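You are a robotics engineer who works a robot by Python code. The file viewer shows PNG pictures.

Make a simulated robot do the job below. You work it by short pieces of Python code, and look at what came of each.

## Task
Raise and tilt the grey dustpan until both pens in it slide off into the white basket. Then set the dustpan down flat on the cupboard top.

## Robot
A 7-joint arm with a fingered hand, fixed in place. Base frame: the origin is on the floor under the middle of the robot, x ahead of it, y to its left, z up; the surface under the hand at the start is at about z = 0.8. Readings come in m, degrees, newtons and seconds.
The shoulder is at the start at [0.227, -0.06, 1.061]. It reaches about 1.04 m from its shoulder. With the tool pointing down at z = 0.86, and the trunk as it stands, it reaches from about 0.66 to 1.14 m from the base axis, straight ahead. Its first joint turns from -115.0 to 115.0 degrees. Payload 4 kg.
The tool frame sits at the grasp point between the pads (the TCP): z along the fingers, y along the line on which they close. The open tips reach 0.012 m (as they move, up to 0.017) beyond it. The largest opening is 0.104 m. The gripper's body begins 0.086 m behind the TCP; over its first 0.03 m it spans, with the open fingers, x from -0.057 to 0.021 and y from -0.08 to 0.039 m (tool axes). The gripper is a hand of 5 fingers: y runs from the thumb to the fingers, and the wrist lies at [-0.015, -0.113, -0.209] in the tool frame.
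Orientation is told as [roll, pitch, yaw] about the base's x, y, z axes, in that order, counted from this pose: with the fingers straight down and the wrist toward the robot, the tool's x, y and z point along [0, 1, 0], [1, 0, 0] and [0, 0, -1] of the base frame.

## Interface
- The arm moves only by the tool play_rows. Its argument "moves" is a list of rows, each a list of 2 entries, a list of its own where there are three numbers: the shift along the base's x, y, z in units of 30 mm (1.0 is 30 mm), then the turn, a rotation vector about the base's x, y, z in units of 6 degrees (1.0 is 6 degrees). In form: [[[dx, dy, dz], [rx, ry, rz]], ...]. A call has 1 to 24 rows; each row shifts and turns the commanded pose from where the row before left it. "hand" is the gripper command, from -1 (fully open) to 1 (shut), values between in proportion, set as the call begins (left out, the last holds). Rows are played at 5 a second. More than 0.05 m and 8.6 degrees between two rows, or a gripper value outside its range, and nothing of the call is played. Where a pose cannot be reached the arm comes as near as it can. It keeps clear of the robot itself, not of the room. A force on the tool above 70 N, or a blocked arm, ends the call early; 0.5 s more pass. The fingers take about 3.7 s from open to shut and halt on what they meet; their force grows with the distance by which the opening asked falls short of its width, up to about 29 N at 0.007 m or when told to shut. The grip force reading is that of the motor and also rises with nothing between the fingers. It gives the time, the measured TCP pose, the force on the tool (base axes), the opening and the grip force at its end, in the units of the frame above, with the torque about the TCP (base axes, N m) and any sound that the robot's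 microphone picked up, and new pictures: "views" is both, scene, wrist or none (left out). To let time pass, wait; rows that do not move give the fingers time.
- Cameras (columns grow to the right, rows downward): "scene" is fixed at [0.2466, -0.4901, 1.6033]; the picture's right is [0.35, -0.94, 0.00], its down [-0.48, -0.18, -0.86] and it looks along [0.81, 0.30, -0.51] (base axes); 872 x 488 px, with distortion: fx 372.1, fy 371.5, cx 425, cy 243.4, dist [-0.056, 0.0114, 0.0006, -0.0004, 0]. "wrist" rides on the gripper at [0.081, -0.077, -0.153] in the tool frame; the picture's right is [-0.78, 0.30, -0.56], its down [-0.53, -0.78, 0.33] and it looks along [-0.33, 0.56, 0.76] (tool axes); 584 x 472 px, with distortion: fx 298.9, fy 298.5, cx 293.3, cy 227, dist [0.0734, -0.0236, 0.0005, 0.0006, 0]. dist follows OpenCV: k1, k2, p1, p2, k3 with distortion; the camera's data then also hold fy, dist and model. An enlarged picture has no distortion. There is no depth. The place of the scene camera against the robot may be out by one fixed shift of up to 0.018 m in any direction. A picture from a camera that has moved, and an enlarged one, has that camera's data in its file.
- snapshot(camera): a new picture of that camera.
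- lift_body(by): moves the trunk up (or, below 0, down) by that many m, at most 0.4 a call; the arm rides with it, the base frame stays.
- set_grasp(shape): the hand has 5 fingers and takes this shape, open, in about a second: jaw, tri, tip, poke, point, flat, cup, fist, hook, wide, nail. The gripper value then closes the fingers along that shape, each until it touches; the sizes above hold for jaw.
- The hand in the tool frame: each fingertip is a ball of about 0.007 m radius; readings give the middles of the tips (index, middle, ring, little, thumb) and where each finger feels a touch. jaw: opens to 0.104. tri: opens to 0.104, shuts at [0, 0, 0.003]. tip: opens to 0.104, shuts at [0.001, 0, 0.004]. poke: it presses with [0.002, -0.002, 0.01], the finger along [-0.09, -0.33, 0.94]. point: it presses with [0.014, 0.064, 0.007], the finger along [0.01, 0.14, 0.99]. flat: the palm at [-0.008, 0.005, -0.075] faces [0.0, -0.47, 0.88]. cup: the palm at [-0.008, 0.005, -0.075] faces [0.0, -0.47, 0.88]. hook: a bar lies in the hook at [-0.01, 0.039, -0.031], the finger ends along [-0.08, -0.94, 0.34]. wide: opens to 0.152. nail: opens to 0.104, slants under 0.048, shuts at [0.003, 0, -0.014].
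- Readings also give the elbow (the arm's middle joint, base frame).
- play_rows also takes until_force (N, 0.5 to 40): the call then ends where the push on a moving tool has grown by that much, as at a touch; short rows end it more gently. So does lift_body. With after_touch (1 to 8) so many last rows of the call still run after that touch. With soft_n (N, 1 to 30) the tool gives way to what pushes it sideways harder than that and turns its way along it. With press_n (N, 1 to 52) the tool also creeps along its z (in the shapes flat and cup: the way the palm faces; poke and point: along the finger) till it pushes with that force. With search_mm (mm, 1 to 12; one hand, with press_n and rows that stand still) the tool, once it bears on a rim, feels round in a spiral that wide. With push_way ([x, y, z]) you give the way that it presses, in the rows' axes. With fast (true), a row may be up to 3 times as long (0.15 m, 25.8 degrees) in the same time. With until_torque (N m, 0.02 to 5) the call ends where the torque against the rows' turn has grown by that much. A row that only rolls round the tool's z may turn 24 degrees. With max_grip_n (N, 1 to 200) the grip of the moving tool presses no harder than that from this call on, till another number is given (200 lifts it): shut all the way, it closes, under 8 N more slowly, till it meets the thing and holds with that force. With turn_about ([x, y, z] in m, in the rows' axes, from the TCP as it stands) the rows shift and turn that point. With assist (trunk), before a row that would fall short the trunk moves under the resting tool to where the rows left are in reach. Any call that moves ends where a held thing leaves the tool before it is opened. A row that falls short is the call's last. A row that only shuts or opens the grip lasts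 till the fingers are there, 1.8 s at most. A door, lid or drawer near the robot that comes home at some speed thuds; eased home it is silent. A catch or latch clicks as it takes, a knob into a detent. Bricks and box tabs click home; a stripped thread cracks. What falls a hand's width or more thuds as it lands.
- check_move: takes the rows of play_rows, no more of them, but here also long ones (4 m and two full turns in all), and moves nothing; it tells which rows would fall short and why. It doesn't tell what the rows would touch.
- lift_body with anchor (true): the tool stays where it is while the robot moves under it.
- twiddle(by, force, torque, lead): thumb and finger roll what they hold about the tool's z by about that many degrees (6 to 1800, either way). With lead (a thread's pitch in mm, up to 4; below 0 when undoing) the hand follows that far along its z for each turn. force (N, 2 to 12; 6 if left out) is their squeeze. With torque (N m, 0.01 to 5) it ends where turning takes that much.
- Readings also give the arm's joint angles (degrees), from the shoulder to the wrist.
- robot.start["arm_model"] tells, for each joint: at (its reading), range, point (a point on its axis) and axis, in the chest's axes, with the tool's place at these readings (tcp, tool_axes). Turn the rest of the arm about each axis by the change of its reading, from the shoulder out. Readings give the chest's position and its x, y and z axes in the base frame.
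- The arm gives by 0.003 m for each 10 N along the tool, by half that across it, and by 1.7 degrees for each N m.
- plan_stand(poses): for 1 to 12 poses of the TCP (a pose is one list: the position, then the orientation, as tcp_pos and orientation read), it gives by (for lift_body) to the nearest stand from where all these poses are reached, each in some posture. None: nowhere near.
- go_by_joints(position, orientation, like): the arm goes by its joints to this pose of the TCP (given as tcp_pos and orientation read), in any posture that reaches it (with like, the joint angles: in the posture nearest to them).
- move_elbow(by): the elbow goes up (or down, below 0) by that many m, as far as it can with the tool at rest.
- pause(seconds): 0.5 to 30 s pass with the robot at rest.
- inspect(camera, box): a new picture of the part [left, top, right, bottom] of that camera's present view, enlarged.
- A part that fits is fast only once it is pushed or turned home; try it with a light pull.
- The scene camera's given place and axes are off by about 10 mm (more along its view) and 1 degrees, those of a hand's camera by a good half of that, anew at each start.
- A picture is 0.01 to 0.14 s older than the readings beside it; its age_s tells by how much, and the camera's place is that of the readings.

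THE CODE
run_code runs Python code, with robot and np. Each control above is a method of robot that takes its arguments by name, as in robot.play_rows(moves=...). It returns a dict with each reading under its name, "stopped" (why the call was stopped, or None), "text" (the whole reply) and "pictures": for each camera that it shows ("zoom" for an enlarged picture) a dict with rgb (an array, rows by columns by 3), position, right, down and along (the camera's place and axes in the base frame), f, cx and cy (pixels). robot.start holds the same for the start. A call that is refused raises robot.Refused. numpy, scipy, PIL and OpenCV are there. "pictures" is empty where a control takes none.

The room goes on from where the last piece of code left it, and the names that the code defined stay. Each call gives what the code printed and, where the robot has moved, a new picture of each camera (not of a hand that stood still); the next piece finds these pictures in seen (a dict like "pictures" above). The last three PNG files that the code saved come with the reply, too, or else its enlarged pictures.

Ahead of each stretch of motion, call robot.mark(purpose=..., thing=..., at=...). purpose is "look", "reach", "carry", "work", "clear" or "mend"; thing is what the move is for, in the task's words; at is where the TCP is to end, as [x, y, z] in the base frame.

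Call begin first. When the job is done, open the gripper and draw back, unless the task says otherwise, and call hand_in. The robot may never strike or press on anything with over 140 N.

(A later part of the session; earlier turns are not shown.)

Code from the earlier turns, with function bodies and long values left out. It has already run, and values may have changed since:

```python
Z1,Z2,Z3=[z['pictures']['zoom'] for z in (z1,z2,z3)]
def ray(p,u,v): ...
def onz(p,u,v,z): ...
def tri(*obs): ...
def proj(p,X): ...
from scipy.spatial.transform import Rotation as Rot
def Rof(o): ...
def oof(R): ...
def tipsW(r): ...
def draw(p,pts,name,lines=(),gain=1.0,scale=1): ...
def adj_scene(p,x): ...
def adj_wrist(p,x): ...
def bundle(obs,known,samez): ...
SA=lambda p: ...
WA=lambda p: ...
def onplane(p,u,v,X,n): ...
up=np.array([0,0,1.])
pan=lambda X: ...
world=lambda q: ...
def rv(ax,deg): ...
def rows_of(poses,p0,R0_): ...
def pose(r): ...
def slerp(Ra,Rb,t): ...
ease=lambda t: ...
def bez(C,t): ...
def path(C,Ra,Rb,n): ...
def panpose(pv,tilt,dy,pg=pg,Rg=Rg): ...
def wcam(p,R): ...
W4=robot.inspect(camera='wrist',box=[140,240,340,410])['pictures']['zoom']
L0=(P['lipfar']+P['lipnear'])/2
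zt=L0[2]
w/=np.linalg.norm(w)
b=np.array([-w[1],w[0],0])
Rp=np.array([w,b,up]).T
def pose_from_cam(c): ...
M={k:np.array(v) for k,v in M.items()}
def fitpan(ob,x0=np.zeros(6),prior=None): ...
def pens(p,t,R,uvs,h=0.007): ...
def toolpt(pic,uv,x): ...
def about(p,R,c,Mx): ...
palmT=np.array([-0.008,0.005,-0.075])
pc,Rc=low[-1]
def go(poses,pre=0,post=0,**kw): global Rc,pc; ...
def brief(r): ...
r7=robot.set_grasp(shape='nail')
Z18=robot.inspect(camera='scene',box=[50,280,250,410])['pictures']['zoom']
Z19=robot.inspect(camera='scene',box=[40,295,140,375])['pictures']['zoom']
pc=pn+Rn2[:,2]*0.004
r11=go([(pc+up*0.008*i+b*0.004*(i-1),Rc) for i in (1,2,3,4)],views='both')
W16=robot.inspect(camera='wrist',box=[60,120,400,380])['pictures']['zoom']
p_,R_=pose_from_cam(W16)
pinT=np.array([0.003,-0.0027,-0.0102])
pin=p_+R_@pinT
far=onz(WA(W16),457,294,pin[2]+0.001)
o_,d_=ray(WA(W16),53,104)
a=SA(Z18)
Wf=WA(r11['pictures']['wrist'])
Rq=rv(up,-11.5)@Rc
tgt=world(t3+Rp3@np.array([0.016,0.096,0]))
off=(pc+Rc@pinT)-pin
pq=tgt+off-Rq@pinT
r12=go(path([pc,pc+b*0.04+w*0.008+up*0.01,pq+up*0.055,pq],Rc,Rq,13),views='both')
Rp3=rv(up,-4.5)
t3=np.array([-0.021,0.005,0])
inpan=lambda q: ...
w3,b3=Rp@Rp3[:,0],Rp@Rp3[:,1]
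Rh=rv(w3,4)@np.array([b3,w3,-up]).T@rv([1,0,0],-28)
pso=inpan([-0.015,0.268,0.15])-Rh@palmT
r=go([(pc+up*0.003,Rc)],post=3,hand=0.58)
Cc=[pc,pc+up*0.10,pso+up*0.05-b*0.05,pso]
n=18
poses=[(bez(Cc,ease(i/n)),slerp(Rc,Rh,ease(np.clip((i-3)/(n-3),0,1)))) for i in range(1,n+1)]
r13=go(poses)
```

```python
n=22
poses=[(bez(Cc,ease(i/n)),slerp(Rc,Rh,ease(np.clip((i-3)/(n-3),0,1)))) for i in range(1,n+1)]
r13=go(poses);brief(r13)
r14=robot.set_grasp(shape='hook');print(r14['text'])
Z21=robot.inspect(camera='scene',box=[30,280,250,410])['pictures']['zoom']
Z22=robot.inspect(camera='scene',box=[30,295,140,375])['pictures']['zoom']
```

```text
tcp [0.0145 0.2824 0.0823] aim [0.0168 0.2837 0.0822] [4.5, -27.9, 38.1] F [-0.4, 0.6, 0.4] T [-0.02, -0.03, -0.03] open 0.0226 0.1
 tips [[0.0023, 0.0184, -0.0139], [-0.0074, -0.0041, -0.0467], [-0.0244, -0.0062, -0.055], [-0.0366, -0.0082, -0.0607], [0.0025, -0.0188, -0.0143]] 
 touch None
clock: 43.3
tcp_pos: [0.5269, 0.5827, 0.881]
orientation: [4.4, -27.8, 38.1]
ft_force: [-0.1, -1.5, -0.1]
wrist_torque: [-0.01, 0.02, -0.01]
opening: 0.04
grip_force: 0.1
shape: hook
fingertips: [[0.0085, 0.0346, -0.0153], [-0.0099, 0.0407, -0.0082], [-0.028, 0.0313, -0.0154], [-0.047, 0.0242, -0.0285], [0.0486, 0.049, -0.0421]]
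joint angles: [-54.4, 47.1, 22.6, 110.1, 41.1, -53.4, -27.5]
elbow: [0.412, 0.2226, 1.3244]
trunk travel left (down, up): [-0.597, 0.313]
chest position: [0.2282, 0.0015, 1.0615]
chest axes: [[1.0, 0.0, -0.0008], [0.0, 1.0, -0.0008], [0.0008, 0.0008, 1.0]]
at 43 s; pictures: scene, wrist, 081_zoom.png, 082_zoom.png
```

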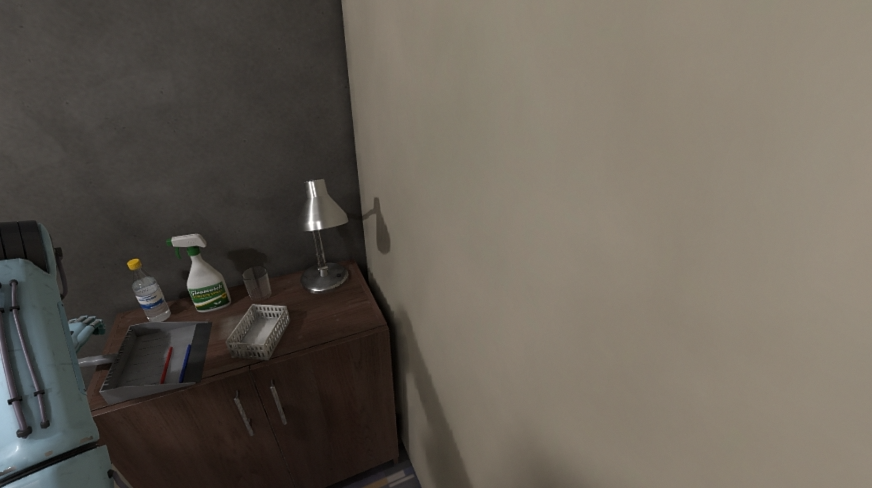

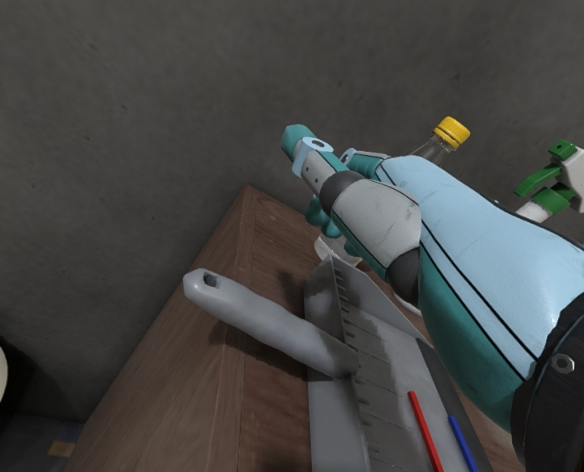

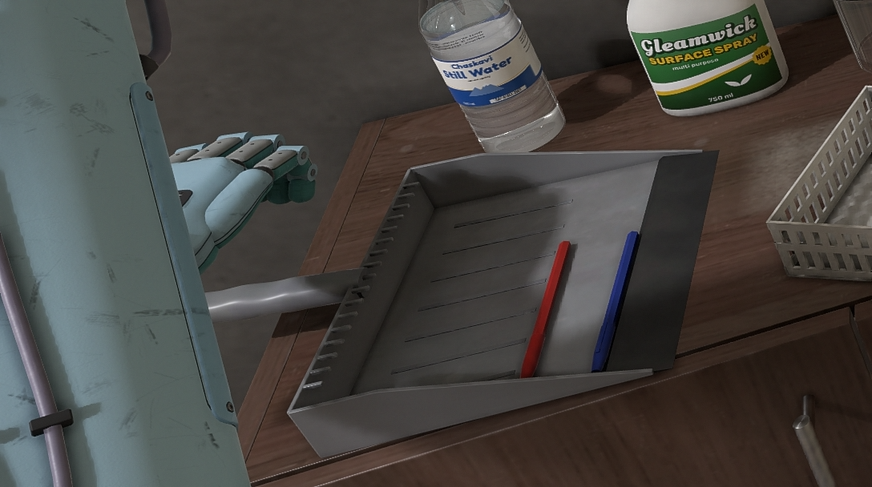

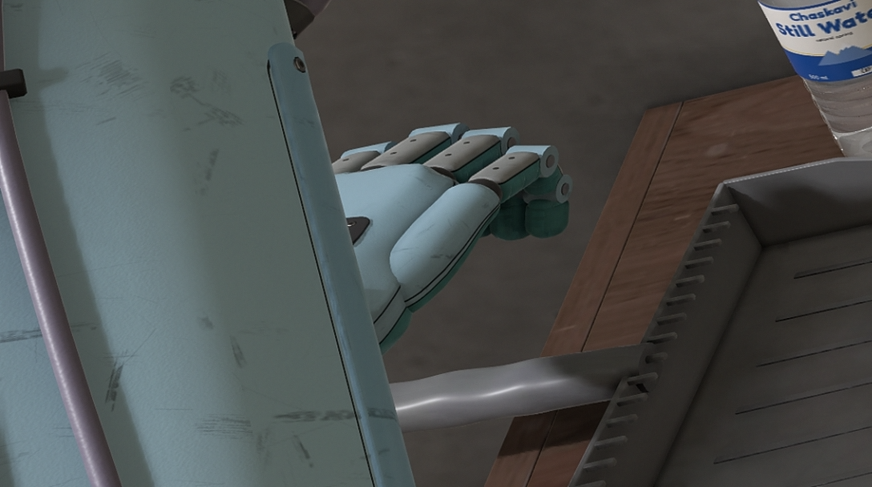

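```python
W18=robot.inspect(camera='wrist',box=[170,180,400,380])['pictures']['zoom']
print(proj(WA(seen['wrist']),inpan(M['hole'])),proj(WA(seen['wrist']),inpan(M['htip'])),proj(SA(Z21),inpan(M['ntc'])),proj(SA(Z21),inpan(M['lipfar'])))
Rh=rv(w3,11)@np.array([b3,w3,-up]).T@rv([1,0,0],-28)
ph=inpan([-0.008,0.269,0.0655])-Rh@palmT
robot.mark(purpose='reach',thing='grey dustpan',at=ph.tolist())
r15=go(path([pc,ph],Rc,Rh,8),views='both');brief(r15);print(r15['joint angles'])
W19=robot.inspect(camera='wrist',box=[170,110,440,340])['pictures']['zoom']
Z23=robot.inspect(camera='scene',box=[60,320,160,400])['pictures']['zoom']
```

```text
[205.1969 279.6428] [177.052  277.8785] [286.9767 411.831 ] [718.0582 149.7917]
tcp [0.022  0.2933 0.0015] aim [ 0.0245  0.2923 -0.0003] [12.5, -27.5, 34.5] F [1.3, 0.9, 2.1] T [-0.02, 0.14, -0.03] open 0.04 0.1
 tips [[0.0066, 0.0332, -0.0173], [-0.0103, 0.0366, -0.0103], [-0.0278, 0.0318, -0.0162], [-0.0463, 0.0221, -0.03], [0.0486, 0.049, -0.0421]] 
 touch [None, None, None, None, [0.0279, -0.001, -0.0631]]
[-52.8, 58.2, 23.3, 106.8, 30.7, -58.5, -16.1]
at 46 s; pictures: scene, wrist, 084_zoom.png, 086_zoom.png, 087_zoom.png
```

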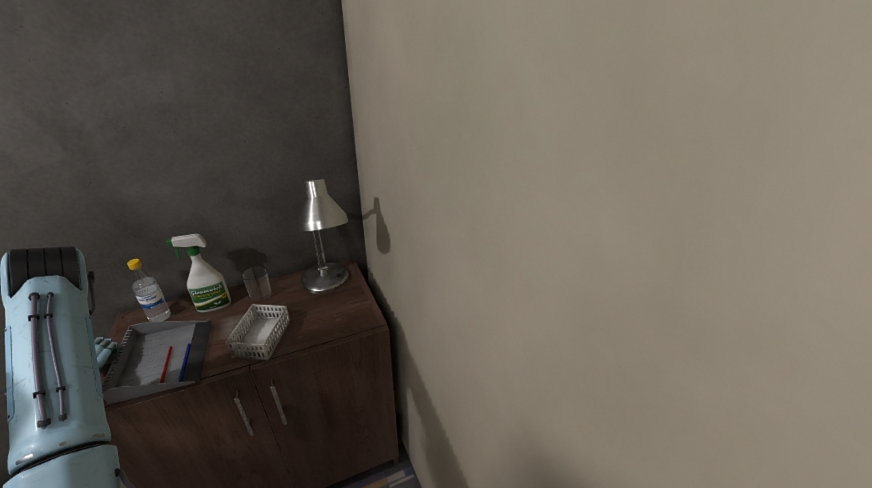

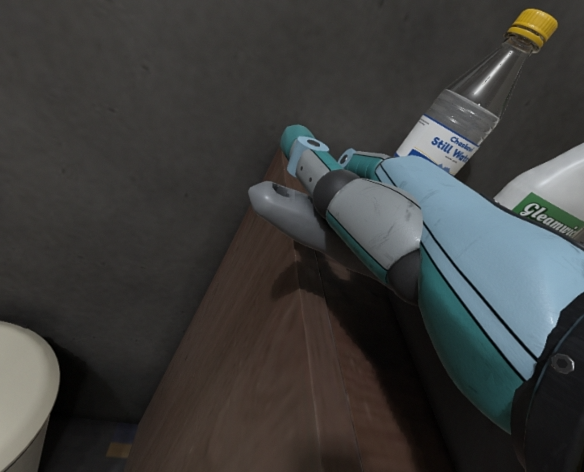

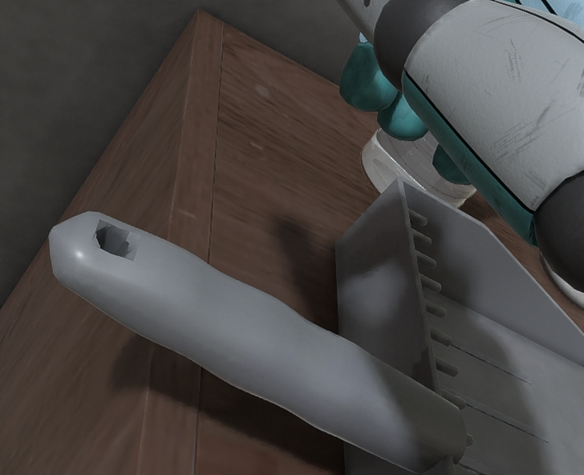

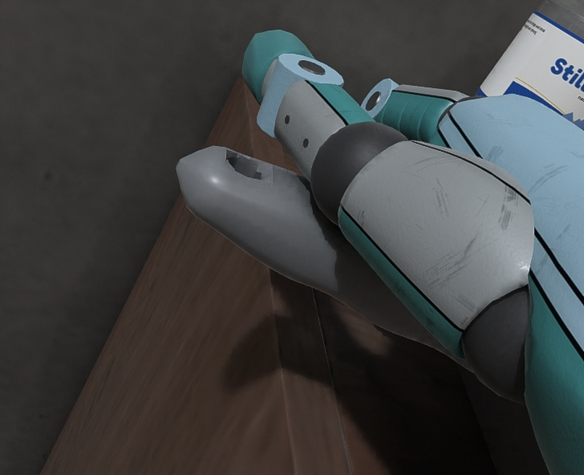

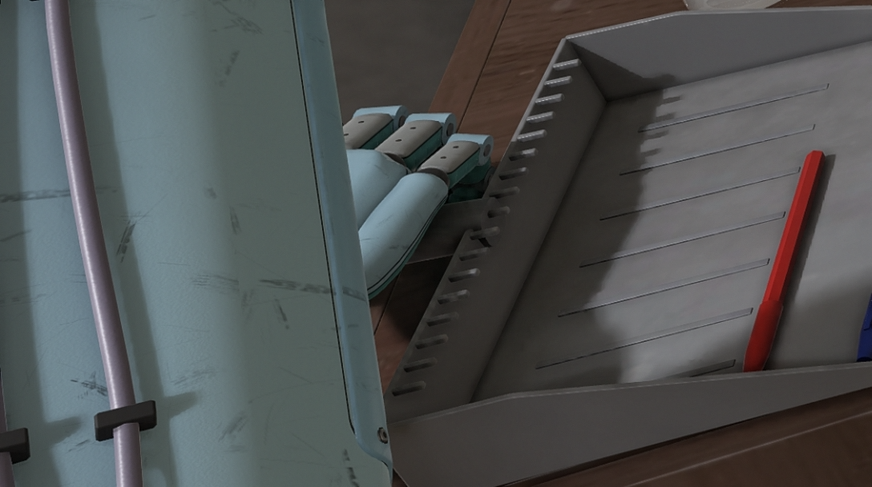

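```python
un=lambda q:None if q is None else (round(q[0],4),round((q[1]-0.005)*0.883+(q[2]+0.075)*0.469,4),round(-(q[1]-0.005)*0.469+(q[2]+0.075)*0.883,4))
r16=go([(pc+up*0.001,Rc)],post=5,hand=0.0,max_grip_n=200,views='both');brief(r16)
print([un(q) for q in r16['fingertips']]);print([un(q) for q in r16.get('touch',[])]);print([pan(x) for x in tipsW(r16)])
W20=robot.inspect(camera='wrist',box=[170,110,440,340])['pictures']['zoom']
Z24=robot.inspect(camera='scene',box=[30,280,250,410])['pictures']['zoom']
```

```text
tcp [0.0234 0.2926 0.0017] aim [0.0245 0.2923 0.0007] [12.6, -27.3, 34.5] F [0.42, 0.53, 1.37] T [0.05, 0.16, 0.09] open 0.0197 4.8
 tips [[0.007, 0.0108, -0.0353], [-0.0099, 0.0107, -0.0302], [-0.0262, 0.0072, -0.035], [-0.0452, 0.0056, -0.0424], [0.0495, 0.0492, -0.0423]] 
 touch [None, None, None, [-0.0447, 0.003, -0.0457], [0.0269, -0.0016, -0.0628]]
[(0.007, 0.0237, 0.0323), (-0.0099, 0.026, 0.0369), (-0.0262, 0.0207, 0.0343), (-0.0452, 0.0158, 0.0285), (0.0495, 0.0544, 0.0081)]
[None, None, None, (-0.0447, 0.012, 0.0268), (0.0269, -0.0001, 0.0139)]
[array([0.0165, 0.293 , 0.0387]), array([0.0175, 0.2772, 0.0309]), array([0.0109, 0.2611, 0.0303]), array([0.0045, 0.2418, 0.0323]), array([0.0499, 0.3275, 0.0706])]
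at 47 s; pictures: scene, wrist, 090_zoom.png, 091_zoom.png
```

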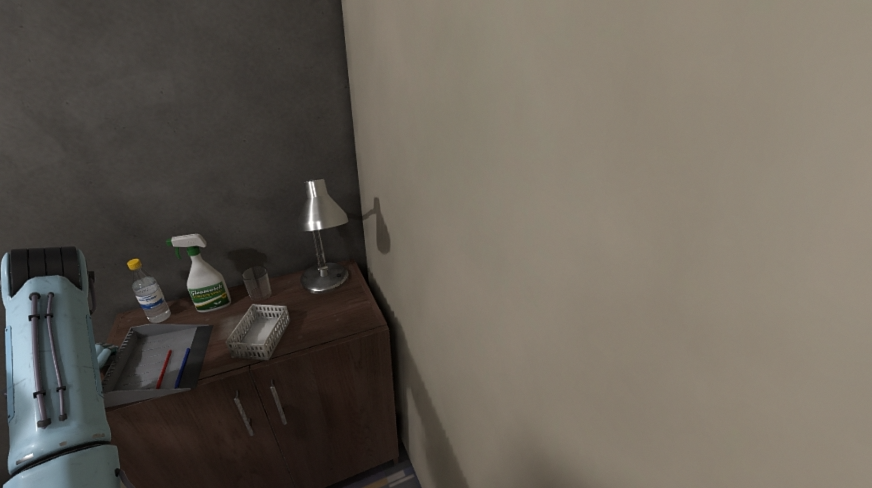

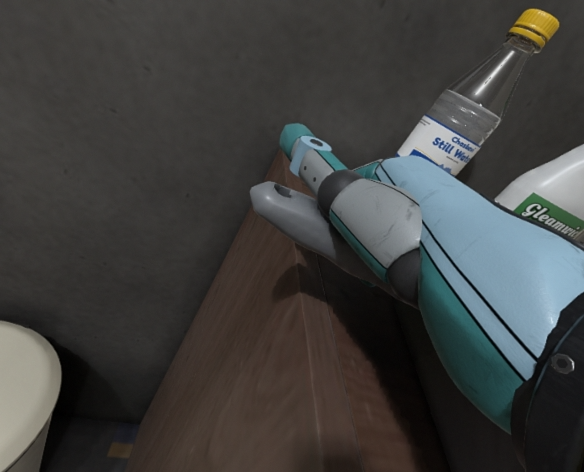

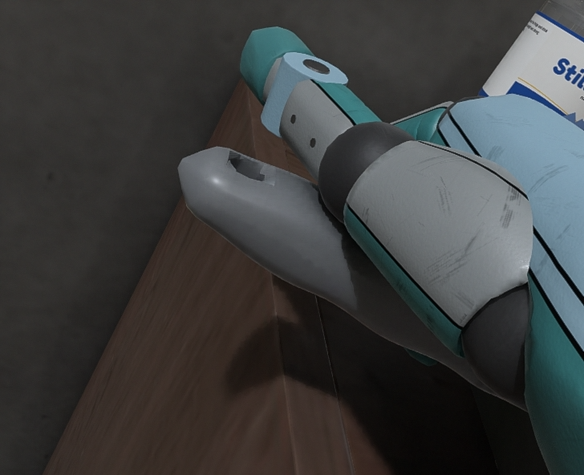

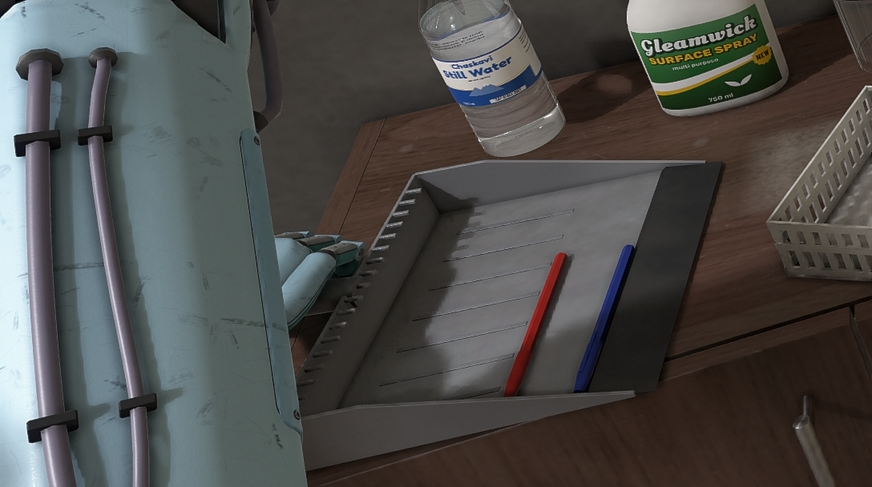

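```python
a=SA(Z24)
M['nknee']=np.array([-0.1205,0.167,0.046]);M['fknee']=np.array([0.1215,0.167,0.046]);M['fbi']=np.array([0.120,0.214,0.002])
t4,Rp4=fitpan([(a,'lipfar',(723,162)),(a,'lipnear',(657,389)),(a,'wf',(707,161)),(a,'wn',(635,394)),(a,'ftc',(414,174)),(a,'nknee',(364,405)),(a,'fknee',(490,161)),(a,'fbi',(441,213)),(WA(W20),'hole',(250,164)),(WA(W20),'htip',(180,163))])
p_,R_=pose_from_cam(W20)
def hin(t,Rr,p_,R_):
    for bb in (0.216,0.24,0.26,0.28,0.30,0.32):
        print(bb,np.array(un(R_.T@(world(t+Rr@np.array([0.0005,bb,0.041+(bb-0.216)*0.07]))-p_))))
hin(t4,Rp4,p_,R_)
print('open hook index PIP',np.array(un(toolpt(W19,(374,100),0.018))))
p5,R5=pose(r15)
print('little PIP open',np.array(un(R5.T@(onplane(SA(Z23),486,150,p5+R5[:,0]*-0.056,R5[:,0])-p5))))
p5,R5=pose(r14)
for k,uv in {'PIP':(550,161),'DIP':(565,187),'MCP':(495,195)}.items():print('little open',k,np.array(un(R5.T@(onplane(SA(Z22),*uv,p5+R5[:,0]*-0.055,R5[:,0])-p5))))
p5,R5=pose(r7)
for k,uv in {'PIP':(516,188),'DIP':(478,219),'MCP':(492,128),'palm1':(470,152),'palm2':(420,172)}.items():print('little curled',k,np.array(un(R5.T@(onplane(SA(Z19),*uv,p5+R5[:,0]*-0.049,R5[:,0])-p5))))
```

```text
lip c [-0.0386  0.0059 -0.0023] roll,tilt,yaw [-0.0051  0.5179 -7.469 ] res [ 1.4  1.4  1.4  1.7  1.5  1.5  3.4 -2.1  3.1 -1.6 -4.3 -0.7 -4.5 -1.
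 -0.6 -1.6  0.4  0.4 -1.1  0. ]
{'lipfar': [0.0809, -0.0098, -0.0022], 'lipnear': [-0.1581, 0.0216, -0.0023], 'nbc': [-0.13, 0.2357, -0.0003], 'ftc': [0.1099, 0.2039, 0.0447]}
0.216 [-0.0668  0.0036  0.0133]
0.24 [-0.043   0.0049  0.0162]
0.26 [-0.0231  0.006   0.0185]
0.28 [-0.0032  0.007   0.0209]
0.3 [0.0167 0.0081 0.0233]
0.32 [0.0366 0.0091 0.0256]
open hook index PIP [0.018  0.0618 0.0001]
little PIP open [-0.056   0.0532  0.0108]
little open PIP [-0.055   0.049   0.0057]
little open DIP [-0.055   0.0502  0.0221]
little open MCP [-0.055   0.0075 -0.0114]
little curled PIP [-0.049   0.0341  0.0264]
little curled DIP [-0.049  -0.003   0.0323]
little curled MCP [-0.049   0.0239 -0.0029]
little curled palm1 [-0.049   0.0015  0.0036]
little curled palm2 [-0.049  -0.0406  0.0039]
at 47 s; pictures: none, as the robot has not moved
```

```python
ph2=pc-w3*0.023+up*0.001
robot.mark(purpose='mend',thing='grey dustpan',at=ph2.tolist())
r17=go(path([pc,pc+up*0.006,ph2+up*0.005,ph2],Rc,Rc,10),pre=1,hand=-1,views='both');brief(r17)
print([un(q) for q in r17['fingertips']]);print([un(q) for q in r17.get('touch') or []])
W21=robot.inspect(camera='wrist',box=[170,110,440,340])['pictures']['zoom']
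Z25=robot.inspect(camera='scene',box=[30,280,250,410])['pictures']['zoom']
hin(t4,Rp4,*pose_from_cam(W21))
```

```text
tcp [0.     0.2933 0.0031] aim [0.0015 0.2941 0.0017] [12.5, -27.5, 34.4] F [1.2, 0.1, 1.6] T [0.01, 0.06, -0.04] open 0.0399 0.0
 tips [[0.0076, 0.033, -0.0156], [-0.0098, 0.037, -0.0096], [-0.0283, 0.0311, -0.016], [-0.0464, 0.0213, -0.0293], [0.05, 0.0492, -0.0417]] 
 touch [None, None, None, [-0.0463, 0.0194, -0.0364], [0.0414, 0.0246, -0.0475]]
[(0.0076, 0.0526, 0.0393), (-0.0098, 0.0589, 0.0427), (-0.0283, 0.0507, 0.0399), (-0.0464, 0.0358, 0.0327), (0.05, 0.0546, 0.0087)]
[None, None, None, (-0.0463, 0.0308, 0.0273), (0.0414, 0.0302, 0.0151)]
0.216 [-0.0652  0.0275  0.0152]
0.24 [-0.0413  0.0287  0.018 ]
0.26 [-0.0215  0.0297  0.0203]
0.28 [-0.0016  0.0307  0.0226]
0.3 [0.0183 0.0316 0.0249]
0.32 [0.0382 0.0326 0.0272]
at 50 s; pictures: scene, wrist, 094_zoom.png, 095_zoom.png
```

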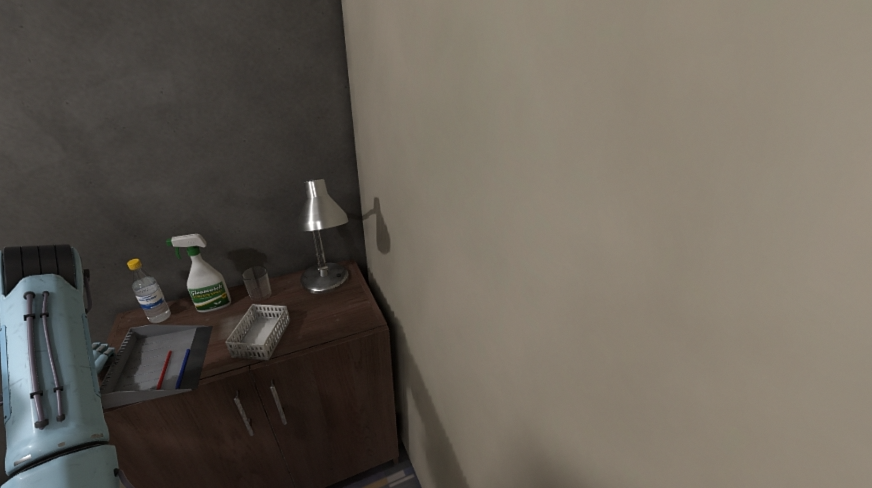

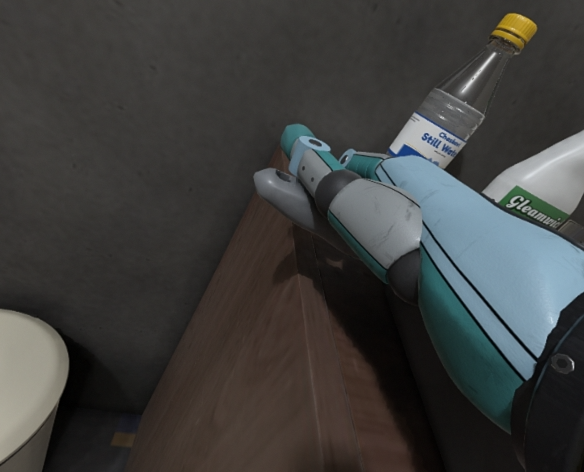

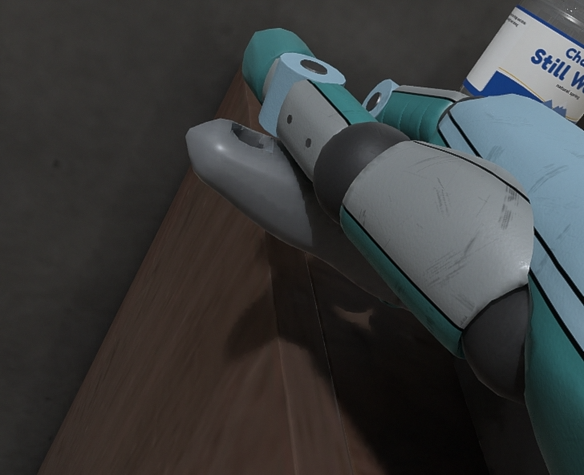

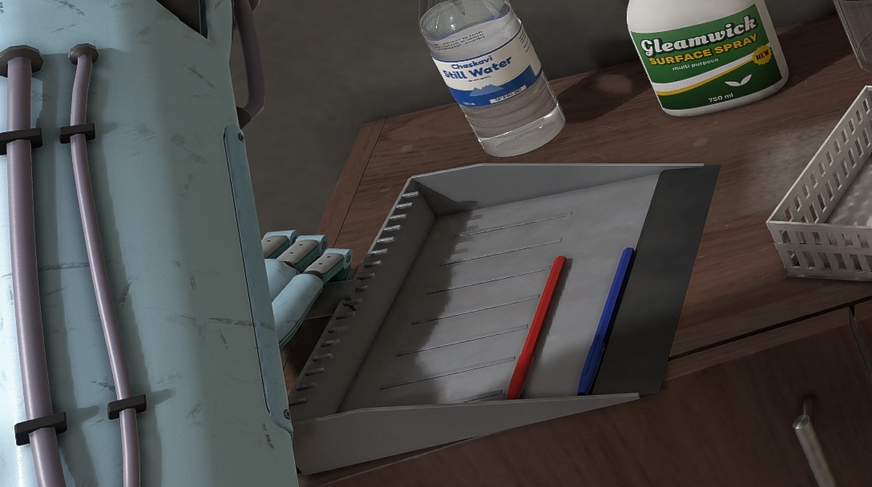

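```python
robot.mark(purpose='reach',thing='grey dustpan',at=(pc+w3*0.010+up*0.002).tolist())
r18=go(path([pc,pc+w3*0.010+up*0.002],Rc,Rc,9),post=3,hand=1,views='both');brief(r18)
print([un(q) for q in r18['fingertips']]);print([un(q) for q in r18.get('touch') or []])
W22=robot.inspect(camera='wrist',box=[170,110,440,340])['pictures']['zoom']
Z26=robot.inspect(camera='scene',box=[30,280,250,410])['pictures']['zoom']
```

```text
tcp [0.0099 0.2921 0.0043] aim [0.0115 0.2933 0.0037] [13.1, -27.8, 34.2] F [-0.24, -0.1, -0.24] T [0.48, 0.1, -0.01] open 0.0082 28.9
 tips [[0.0065, -0.0013, -0.0401], [-0.0096, -0.0061, -0.0459], [-0.0262, -0.0091, -0.052], [-0.0439, -0.0006, -0.0478], [0.0499, 0.0483, -0.0426]] 
 touch [[0.0074, 0.0001, -0.044], [-0.0089, -0.0044, -0.0494], [-0.0252, -0.007, -0.0557], None, [0.0301, -0.0007, -0.0625]]
[(0.0065, 0.0108, 0.0338), (-0.0096, 0.0038, 0.0309), (-0.0262, -0.0017, 0.0269), (-0.0439, 0.0078, 0.0266), (0.0499, 0.0534, 0.0083)]
[(0.0074, 0.0102, 0.0297), (-0.0089, 0.0037, 0.027), (-0.0252, -0.0015, 0.0227), None, (0.0301, 0.0008, 0.0137)]
at 56 s; pictures: scene, wrist, 098_zoom.png, 099_zoom.png
```

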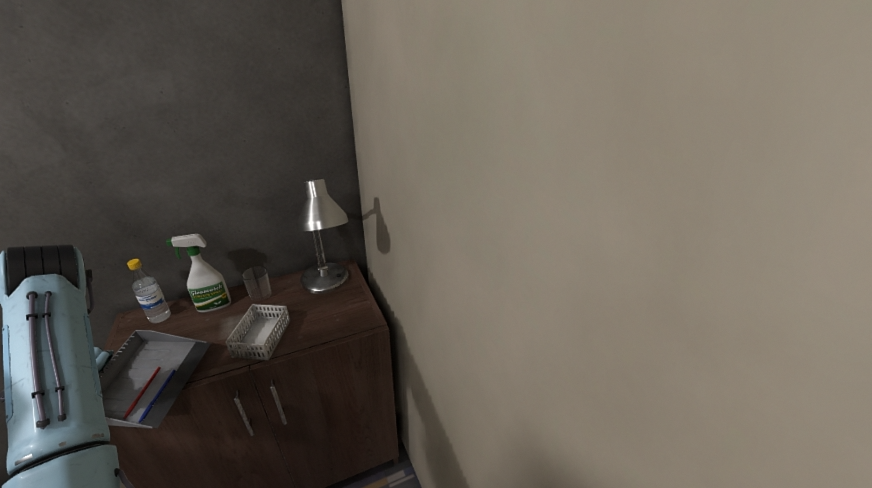

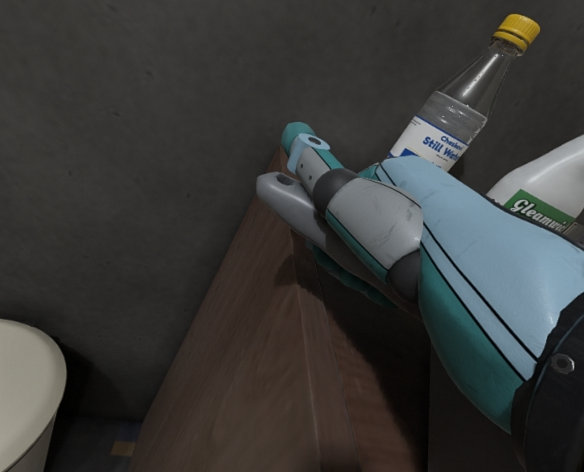

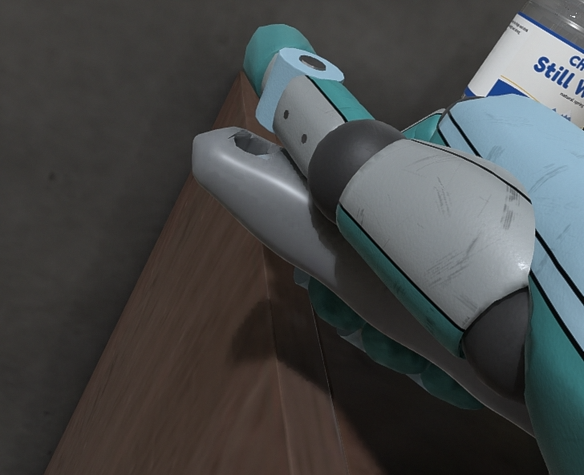

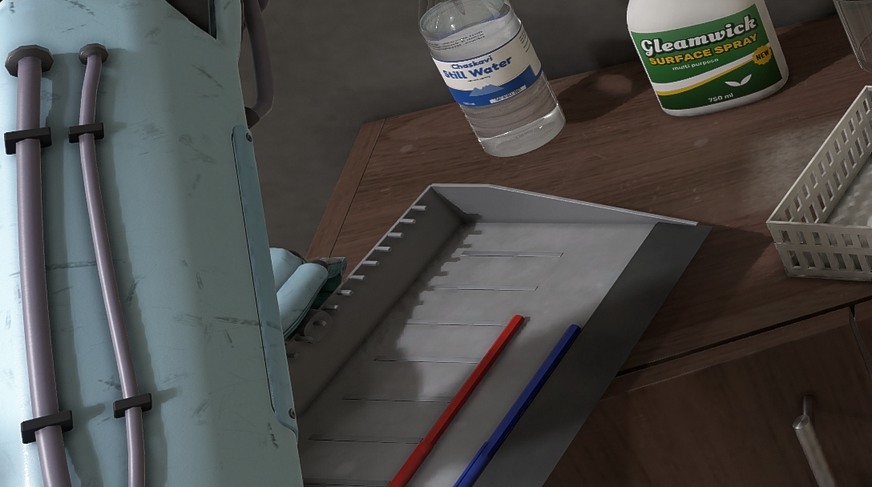

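```python
Z27=robot.inspect(camera='scene',box=[85,320,225,440])['pictures']['zoom']
Z28=robot.inspect(camera='scene',box=[95,380,185,435])['pictures']['zoom']
Z29=robot.inspect(camera='scene',box=[120,322,215,380])['pictures']['zoom']
```

```text
at 56 s; pictures: 101_zoom.png, 102_zoom.png, 103_zoom.png
```

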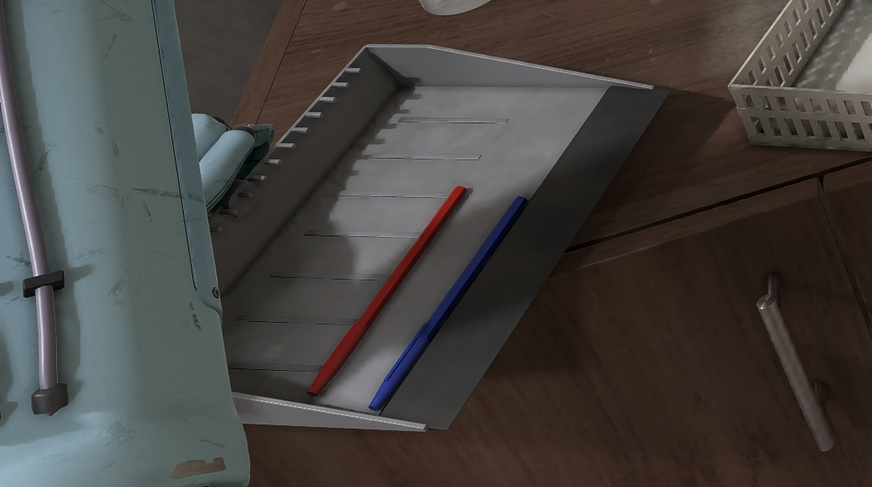

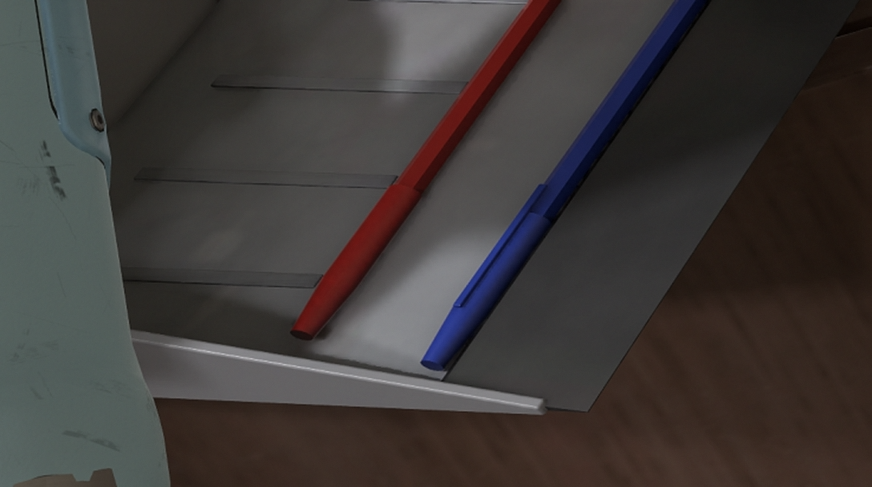

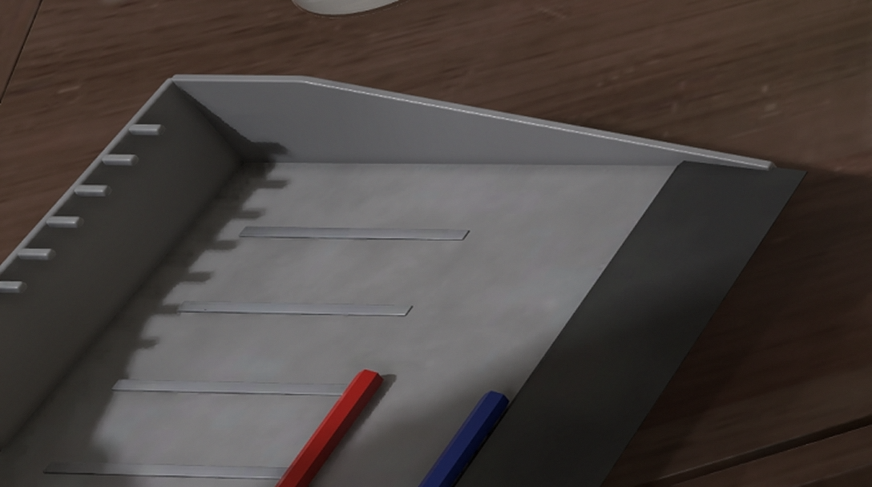

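```python
A1=SA(Z1)
for k,uv,sw in [('nknee',(393,367),-0.1205),('ftc',(396,141),0.1217),('fknee',(472,122),0.1217)]: M[k]=pan(onplane(A1,*uv,L0+w*sw,w))
M['fbi']=pan(onz(A1,424,183,zt+0.003));M['nbc']=pan(onz(A1,335,443,zt))
for k,uv in {'r1b':(88,329),'r2b':(94,259),'r3b':(100,192),'r4b':(106,129),'r5b':(112,69),'r6b':(118,12),'r6f':(281,27),'r5f':(280,80)}.items(): M[k]=pan(onz(WA(W4),*uv,zt+0.0035))
for k,v in M.items():print(k,v)
a,a8,a9=SA(Z27),SA(Z28),SA(Z29)
t5,Rp5=fitpan([(a9,'lipfar',(806,171)),(a8,'lipnear',(587,411)),(a9,'wf',(772,163)),(a8,'wn',(544,403)),(a9,'ftc',(172,77)),(a9,'fknee',(304,78)),(a9,'fbi',(241,161)),(a9,'r6b',(243,231)),(a9,'r6f',(466,235)),(a9,'r5b',(181,307)),(a9,'r5f',(408,311)),(a9,'r4b',(116,385)),(a8,'r3b',(215,80)),(a8,'r2b',(140,173)),(WA(W22),'hole',(256,143)),(WA(W22),'htip',(195,140))],x0=np.array([-0.1,0.03,0,0,0,-25]))
pens(a,t5,Rp5,{'bF':(522,200),'bN':(374,407),'rF':(461,189),'rN':(312,393)})
hin(t5,Rp5,*pose_from_cam(W22))
print(r18['text'])
```

```text
lipfar [0.1205 0.     0.    ]
lipnear [-0.1205  0.      0.    ]
wf [0.1217 0.012  0.003 ]
wn [-0.1205  0.012   0.003 ]
ntc [-0.12   0.216  0.045]
ftc [0.1217 0.2162 0.0462]
nbc [-0.1224  0.2146  0.    ]
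hole [0.0008 0.3296 0.0572]
htip [0.0002 0.3435 0.0502]
nknee [-0.1205  0.1675  0.0469]
fknee [0.1217 0.1674 0.047 ]
fbi [0.1198 0.2132 0.003 ]
r1b [-0.0888  0.1906  0.0035]
r2b [-0.0593  0.191   0.0035]
r3b [-0.0293  0.1914  0.0035]
r4b [0.0006 0.1915 0.0035]
r5b [0.0308 0.1916 0.0035]
r6b [0.0612 0.1915 0.0035]
r6f [0.0606 0.1067 0.0035]
r5f [0.0304 0.1067 0.0035]
lip c [-0.1475  0.037   0.025 ] roll,tilt,yaw [-10.0034  -4.6329 -31.3998] res [  9.4 -20.5   5.9  -8.6  10.3 -21.9   5.4  -8.5  26.8 -32.   15.1 -29.6
  35.5 -37.7 -31.2  38.9 -38.2  48.2 -34.2  43.2 -40.2  53.5 -36.5  48.9
  35.6 -33.1  36.5 -32.8  -4.6  -3.2   5.7  -2.7]
{'lipfar': [-0.0454, -0.0234, 0.0459], 'lipnear': [-0.2497, 0.0974, 0.0042], 'nbc': [-0.1399, 0.2809, -0.0135], 'ftc': [0.063, 0.1673, 0.074]}
bF [0.0193 0.048  0.007 ] [-0.107   0.0692  0.0314]
bN [-0.1163  0.0505  0.007 ] [-0.2207  0.1394  0.0077]
rF [0.0245 0.0989 0.007 ] [-0.0761  0.11    0.0282]
rN [-0.1116  0.0981  0.007 ] [-0.192   0.1775  0.0047]
0.216 [-0.0585 -0.0108  0.0093]
0.24 [-0.0374 -0.0003  0.014 ]
0.26 [-0.0199  0.0085  0.018 ]
0.28 [-0.0023  0.0173  0.022 ]
0.3 [0.0153 0.0261 0.0259]
0.32 [0.0329 0.0349 0.0299]
clock: 55.6
tcp_pos: [0.517, 0.5862, 0.8032]
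orientation: [13.1, -27.8, 34.2]
ft_force: [0.4, 0.2, -0.8]
mean force: [-0.24, -0.1, -0.24]
wrist_torque: [0.48, 0.1, -0.01]
opening: 0.0082
grip_force: 28.9
shape: hook
fingertips: [[0.0065, -0.0013, -0.0401], [-0.0096, -0.0061, -0.0459], [-0.0262, -0.0091, -0.052], [-0.0439, -0.0006, -0.0478], [0.0499, 0.0483, -0.0426]]
touch: [[0.0074, 0.0001, -0.044], [-0.0089, -0.0044, -0.0494], [-0.0252, -0.007, -0.0557], -, [0.0301, -0.0007, -0.0625]]
joint angles: [-52.8, 57.4, 23.7, 109.3, 30.3, -60.4, -14.6]
elbow: [0.4443, 0.2497, 1.2615]
joints allow a turn about the tool's z of: [300.0, -90.0]
trunk travel left (down, up): [-0.597, 0.313]
chest position: [0.2283, 0.0016, 1.0615]
chest axes: [[1.0, 0.0, -0.0009], [0.0, 1.0, -0.0009], [0.0009, 0.0009, 1.0]]
at 56 s; pictures: none, as the robot has not moved
```

```python
for i in range(1,8):
    M[f'r{i}b']=np.array([0.0006+0.03*(i-4),0.1913,0.0035]);M[f'r{i}f']=np.array([0.0006+0.03*(i-4),0.1067,0.0035])
t5,Rp5=fitpan([(a9,'lipfar',(806,171)),(a8,'lipnear',(587,411)),(a9,'wf',(772,163)),(a8,'wn',(544,403)),(a9,'ftc',(172,77)),(a9,'fknee',(304,78)),(a9,'fbi',(241,161)),(a9,'r7b',(243,231)),(a9,'r7f',(466,235)),(a9,'r6b',(181,307)),(a9,'r6f',(408,311)),(a9,'r5b',(116,385)),(a8,'r3b',(215,80)),(a8,'r2b',(140,173)),(WA(W22),'hole',(256,143)),(WA(W22),'htip',(195,140))],x0=np.array([-0.1,0.03,0,0,0,-25]))
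pens(a,t5,Rp5,{'bF':(522,200),'bN':(374,407),'rF':(461,189),'rN':(312,393)})
hin(t5,Rp5,*pose_from_cam(W22))
print([t5+Rp5@np.array(q) for q in ([0.12,0.216,0],[0,0.216,0],[-0.12,0.216,0])])
```

```text
lip c [-0.1578  0.0355  0.0299] roll,tilt,yaw [ -6.2672  -4.2314 -28.6753] res [ 3.5  0.9  1.5  0.1  3.4  0.2 -1.   1.1 -0.2  0.3 -4.8 -1.2  3.8  0.5
 -0.4 -0.3  1.2 -1.  -0.7 -1.6  1.7 -1.5 -1.1 -1.2 -1.2 -0.3 -3.9 -0.1
 -1.   0.8 -0.9  1.2]
{'lipfar': [-0.0522, -0.0211, 0.043], 'lipnear': [-0.2633, 0.0921, 0.0168], 'nbc': [-0.1623, 0.2808, 0.0008], 'ftc': [0.0495, 0.1729, 0.073]}
bF [0.0258 0.0491 0.007 ] [-0.1121  0.0672  0.036 ]
bN [-0.1124  0.0495  0.007 ] [-0.233   0.1324  0.021 ]
rF [0.0331 0.0991 0.007 ] [-0.0818  0.1075  0.0331]
rN [-0.1057  0.0957  0.007 ] [-0.205   0.1698  0.0183]
0.216 [-0.0565 -0.028   0.0026]
0.24 [-0.0349 -0.0184  0.0073]
0.26 [-0.017  -0.0104  0.0112]
0.28 [ 0.001  -0.0024  0.0151]
0.3 [0.019  0.0056 0.0189]
0.32 [0.0369 0.0136 0.0228]
[array([0.0507, 0.1681, 0.027 ]), array([-0.0544,  0.2245,  0.014 ]), array([-0.1595,  0.2809,  0.0009])]
at 56 s; pictures: none, as the robot has not moved
```

```python
def handle_lines(t,Rr):
    Ls=[]
    for bb in (0.22,0.25,0.28,0.31,0.33):
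        Ls.append([world(t+Rr@np.array([0.0005+0.012*np.cos(a_),bb,0.041+(bb-0.216)*0.07+0.009*np.sin(a_)])) for a_ in np.linspace(0,2*np.pi,25)])
    Ls.append([world(t+Rr@np.array(q)) for q in ([-0.1,0.216,0],[-0.05,0.216,0],[0.12,0.216,0],[0.12,0.216,0.045],[-0.1,0.216,0.045])])
    return Ls
W23=robot.inspect(camera='wrist',box=[230,140,530,440])['pictures']['zoom']
draw(WA(W22),tipsW(r18),'a.png',lines=handle_lines(t5,Rp5),gain=2.2,scale=2)
draw(WA(W23),[],'b.png',gain=3,scale=2)
```

```text
at 56 s; pictures: a.png, b.png
```

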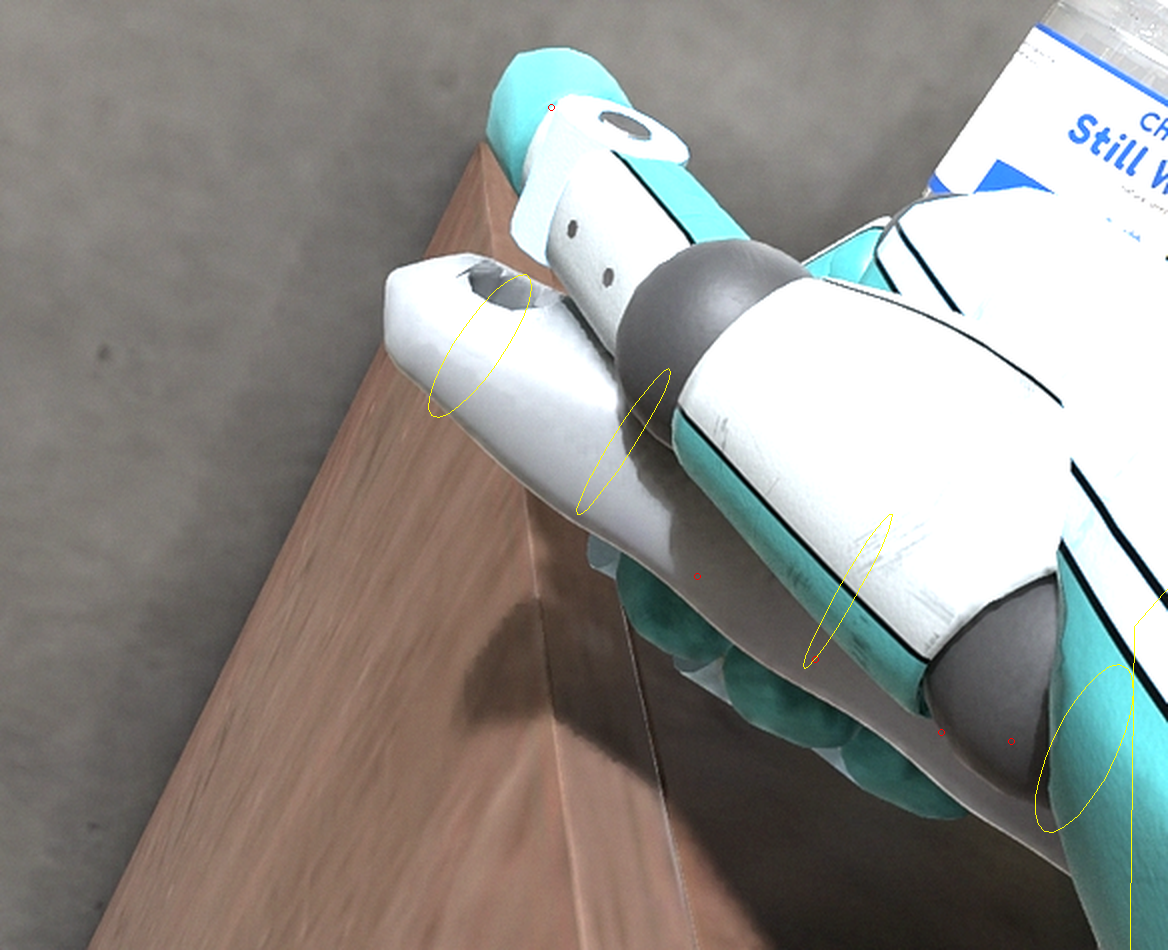

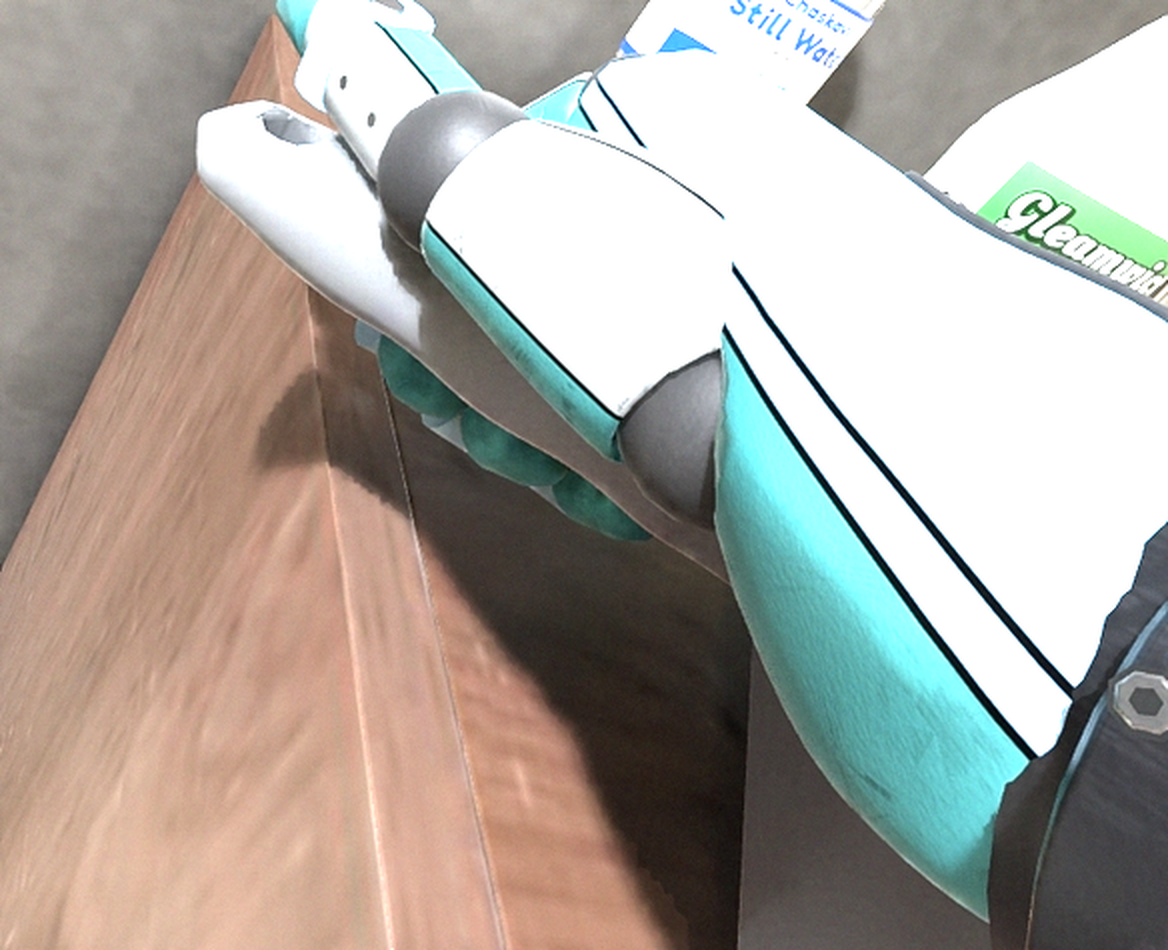

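```python
def setrel(t,Rr):
    global Rrel,trel
    Rrel=Rc.T@Rp@Rr;trel=Rc.T@(world(t)-pc)
def hand_for(q,at,roll,tilt,yaw):
    Rr=Rp@Rot.from_euler('yxz',[roll,tilt,yaw],degrees=True).as_matrix()
    R=Rr@Rrel.T;return world(at)-Rr@np.array(q)-R@trel,R
setrel(t5,Rp5)
lp=[-0.04,0,0]
p1,R1=hand_for(lp,[-0.045,-0.02,0.09],0,-4,-4)
print(pan(p1),oof(R1))
poses=path([pc,pc+up*0.04,p1],Rc,R1,4)+[hand_for(lp,[-0.04,-0.125,0.068],0,t,-4) for t in (0,10,20,30,40,50,60)]
print(robot.check_move(moves=rows_of(poses,pc,Rc))['text'])
```

```text
[0.0406 0.2821 0.0624] [ 14.7422 -21.555   57.7803]
every row is in reach
fingertips at the last pose, as now bent (base frame): [[0.732, 0.38, 1.141], [0.738, 0.374, 1.124], [0.744, 0.369, 1.109], [0.757, 0.378, 1.096], [0.757, 0.394, 1.201]]
at 56 s; pictures: scene, wrist
```

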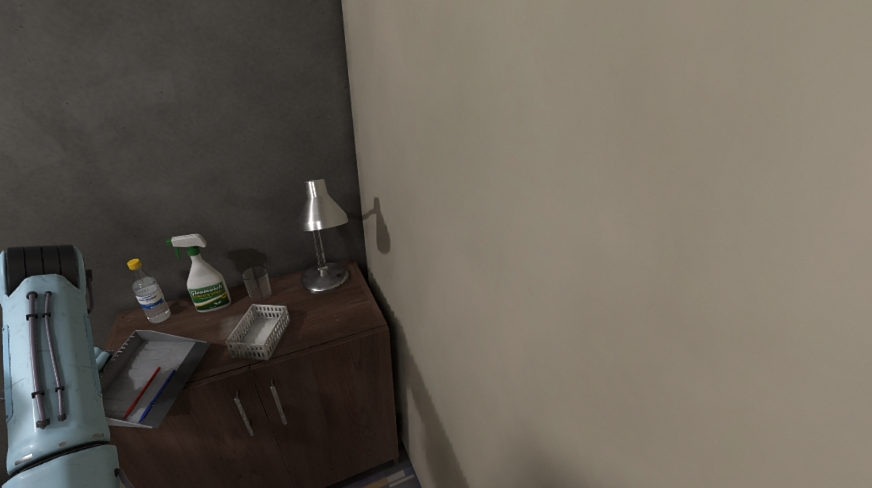

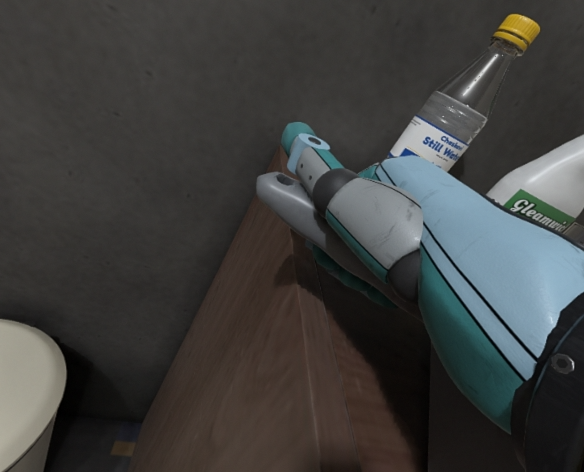

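```python
p1,R1=hand_for(lp,[-0.055,-0.02,0.09],0,-4,-5)
robot.mark(purpose='carry',thing='grey dustpan',at=hand_for(lp,[-0.04,-0.125,0.07],0,5,-4)[0].tolist())
r19=go(path([pc,pc+up*0.045,p1],Rc,R1,14),post=2,views='both');brief(r19);print(r19['joint angles'],r19['clock'])
print([un(q) for q in r19['fingertips']]);print([un(q) for q in r19.get('touch') or []])
W24=robot.inspect(camera='wrist',box=[170,110,440,340])['pictures']['zoom']
Z30=robot.inspect(camera='scene',box=[90,280,300,400])['pictures']['zoom']
```

```text
tcp [0.0345 0.2796 0.0649] aim [0.0359 0.2805 0.0624] [14.9, -21.5, 56.5] F [-0.2, 0.42, -3.04] T [0.37, 0.25, 0.03] open 0.0042 29.3
 tips [[0.0075, -0.0019, -0.0416], [-0.0096, -0.0061, -0.0459], [-0.0262, -0.0091, -0.052], [-0.0442, -0.0021, -0.0609], [0.0502, 0.0488, -0.0444]] 
 touch [[0.0074, -0.0008, -0.0449], [-0.0087, -0.0041, -0.0501], [-0.0248, -0.0083, -0.0565], None, [0.0308, -0.0004, -0.0631]]
[-36.8, 51.6, 30.9, 106.3, 2.2, -31.3, -12.9] 59.4
[(0.0075, 0.0096, 0.0327), (-0.0096, 0.0038, 0.0309), (-0.0262, -0.0017, 0.0269), (-0.0442, 0.0003, 0.0158), (0.0502, 0.053, 0.0065)]
[(0.0074, 0.009, 0.0293), (-0.0087, 0.0036, 0.0263), (-0.0248, -0.0031, 0.0226), None, (0.0308, 0.0008, 0.013)]
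at 59 s; pictures: scene, wrist, 108_zoom.png, 109_zoom.png
```

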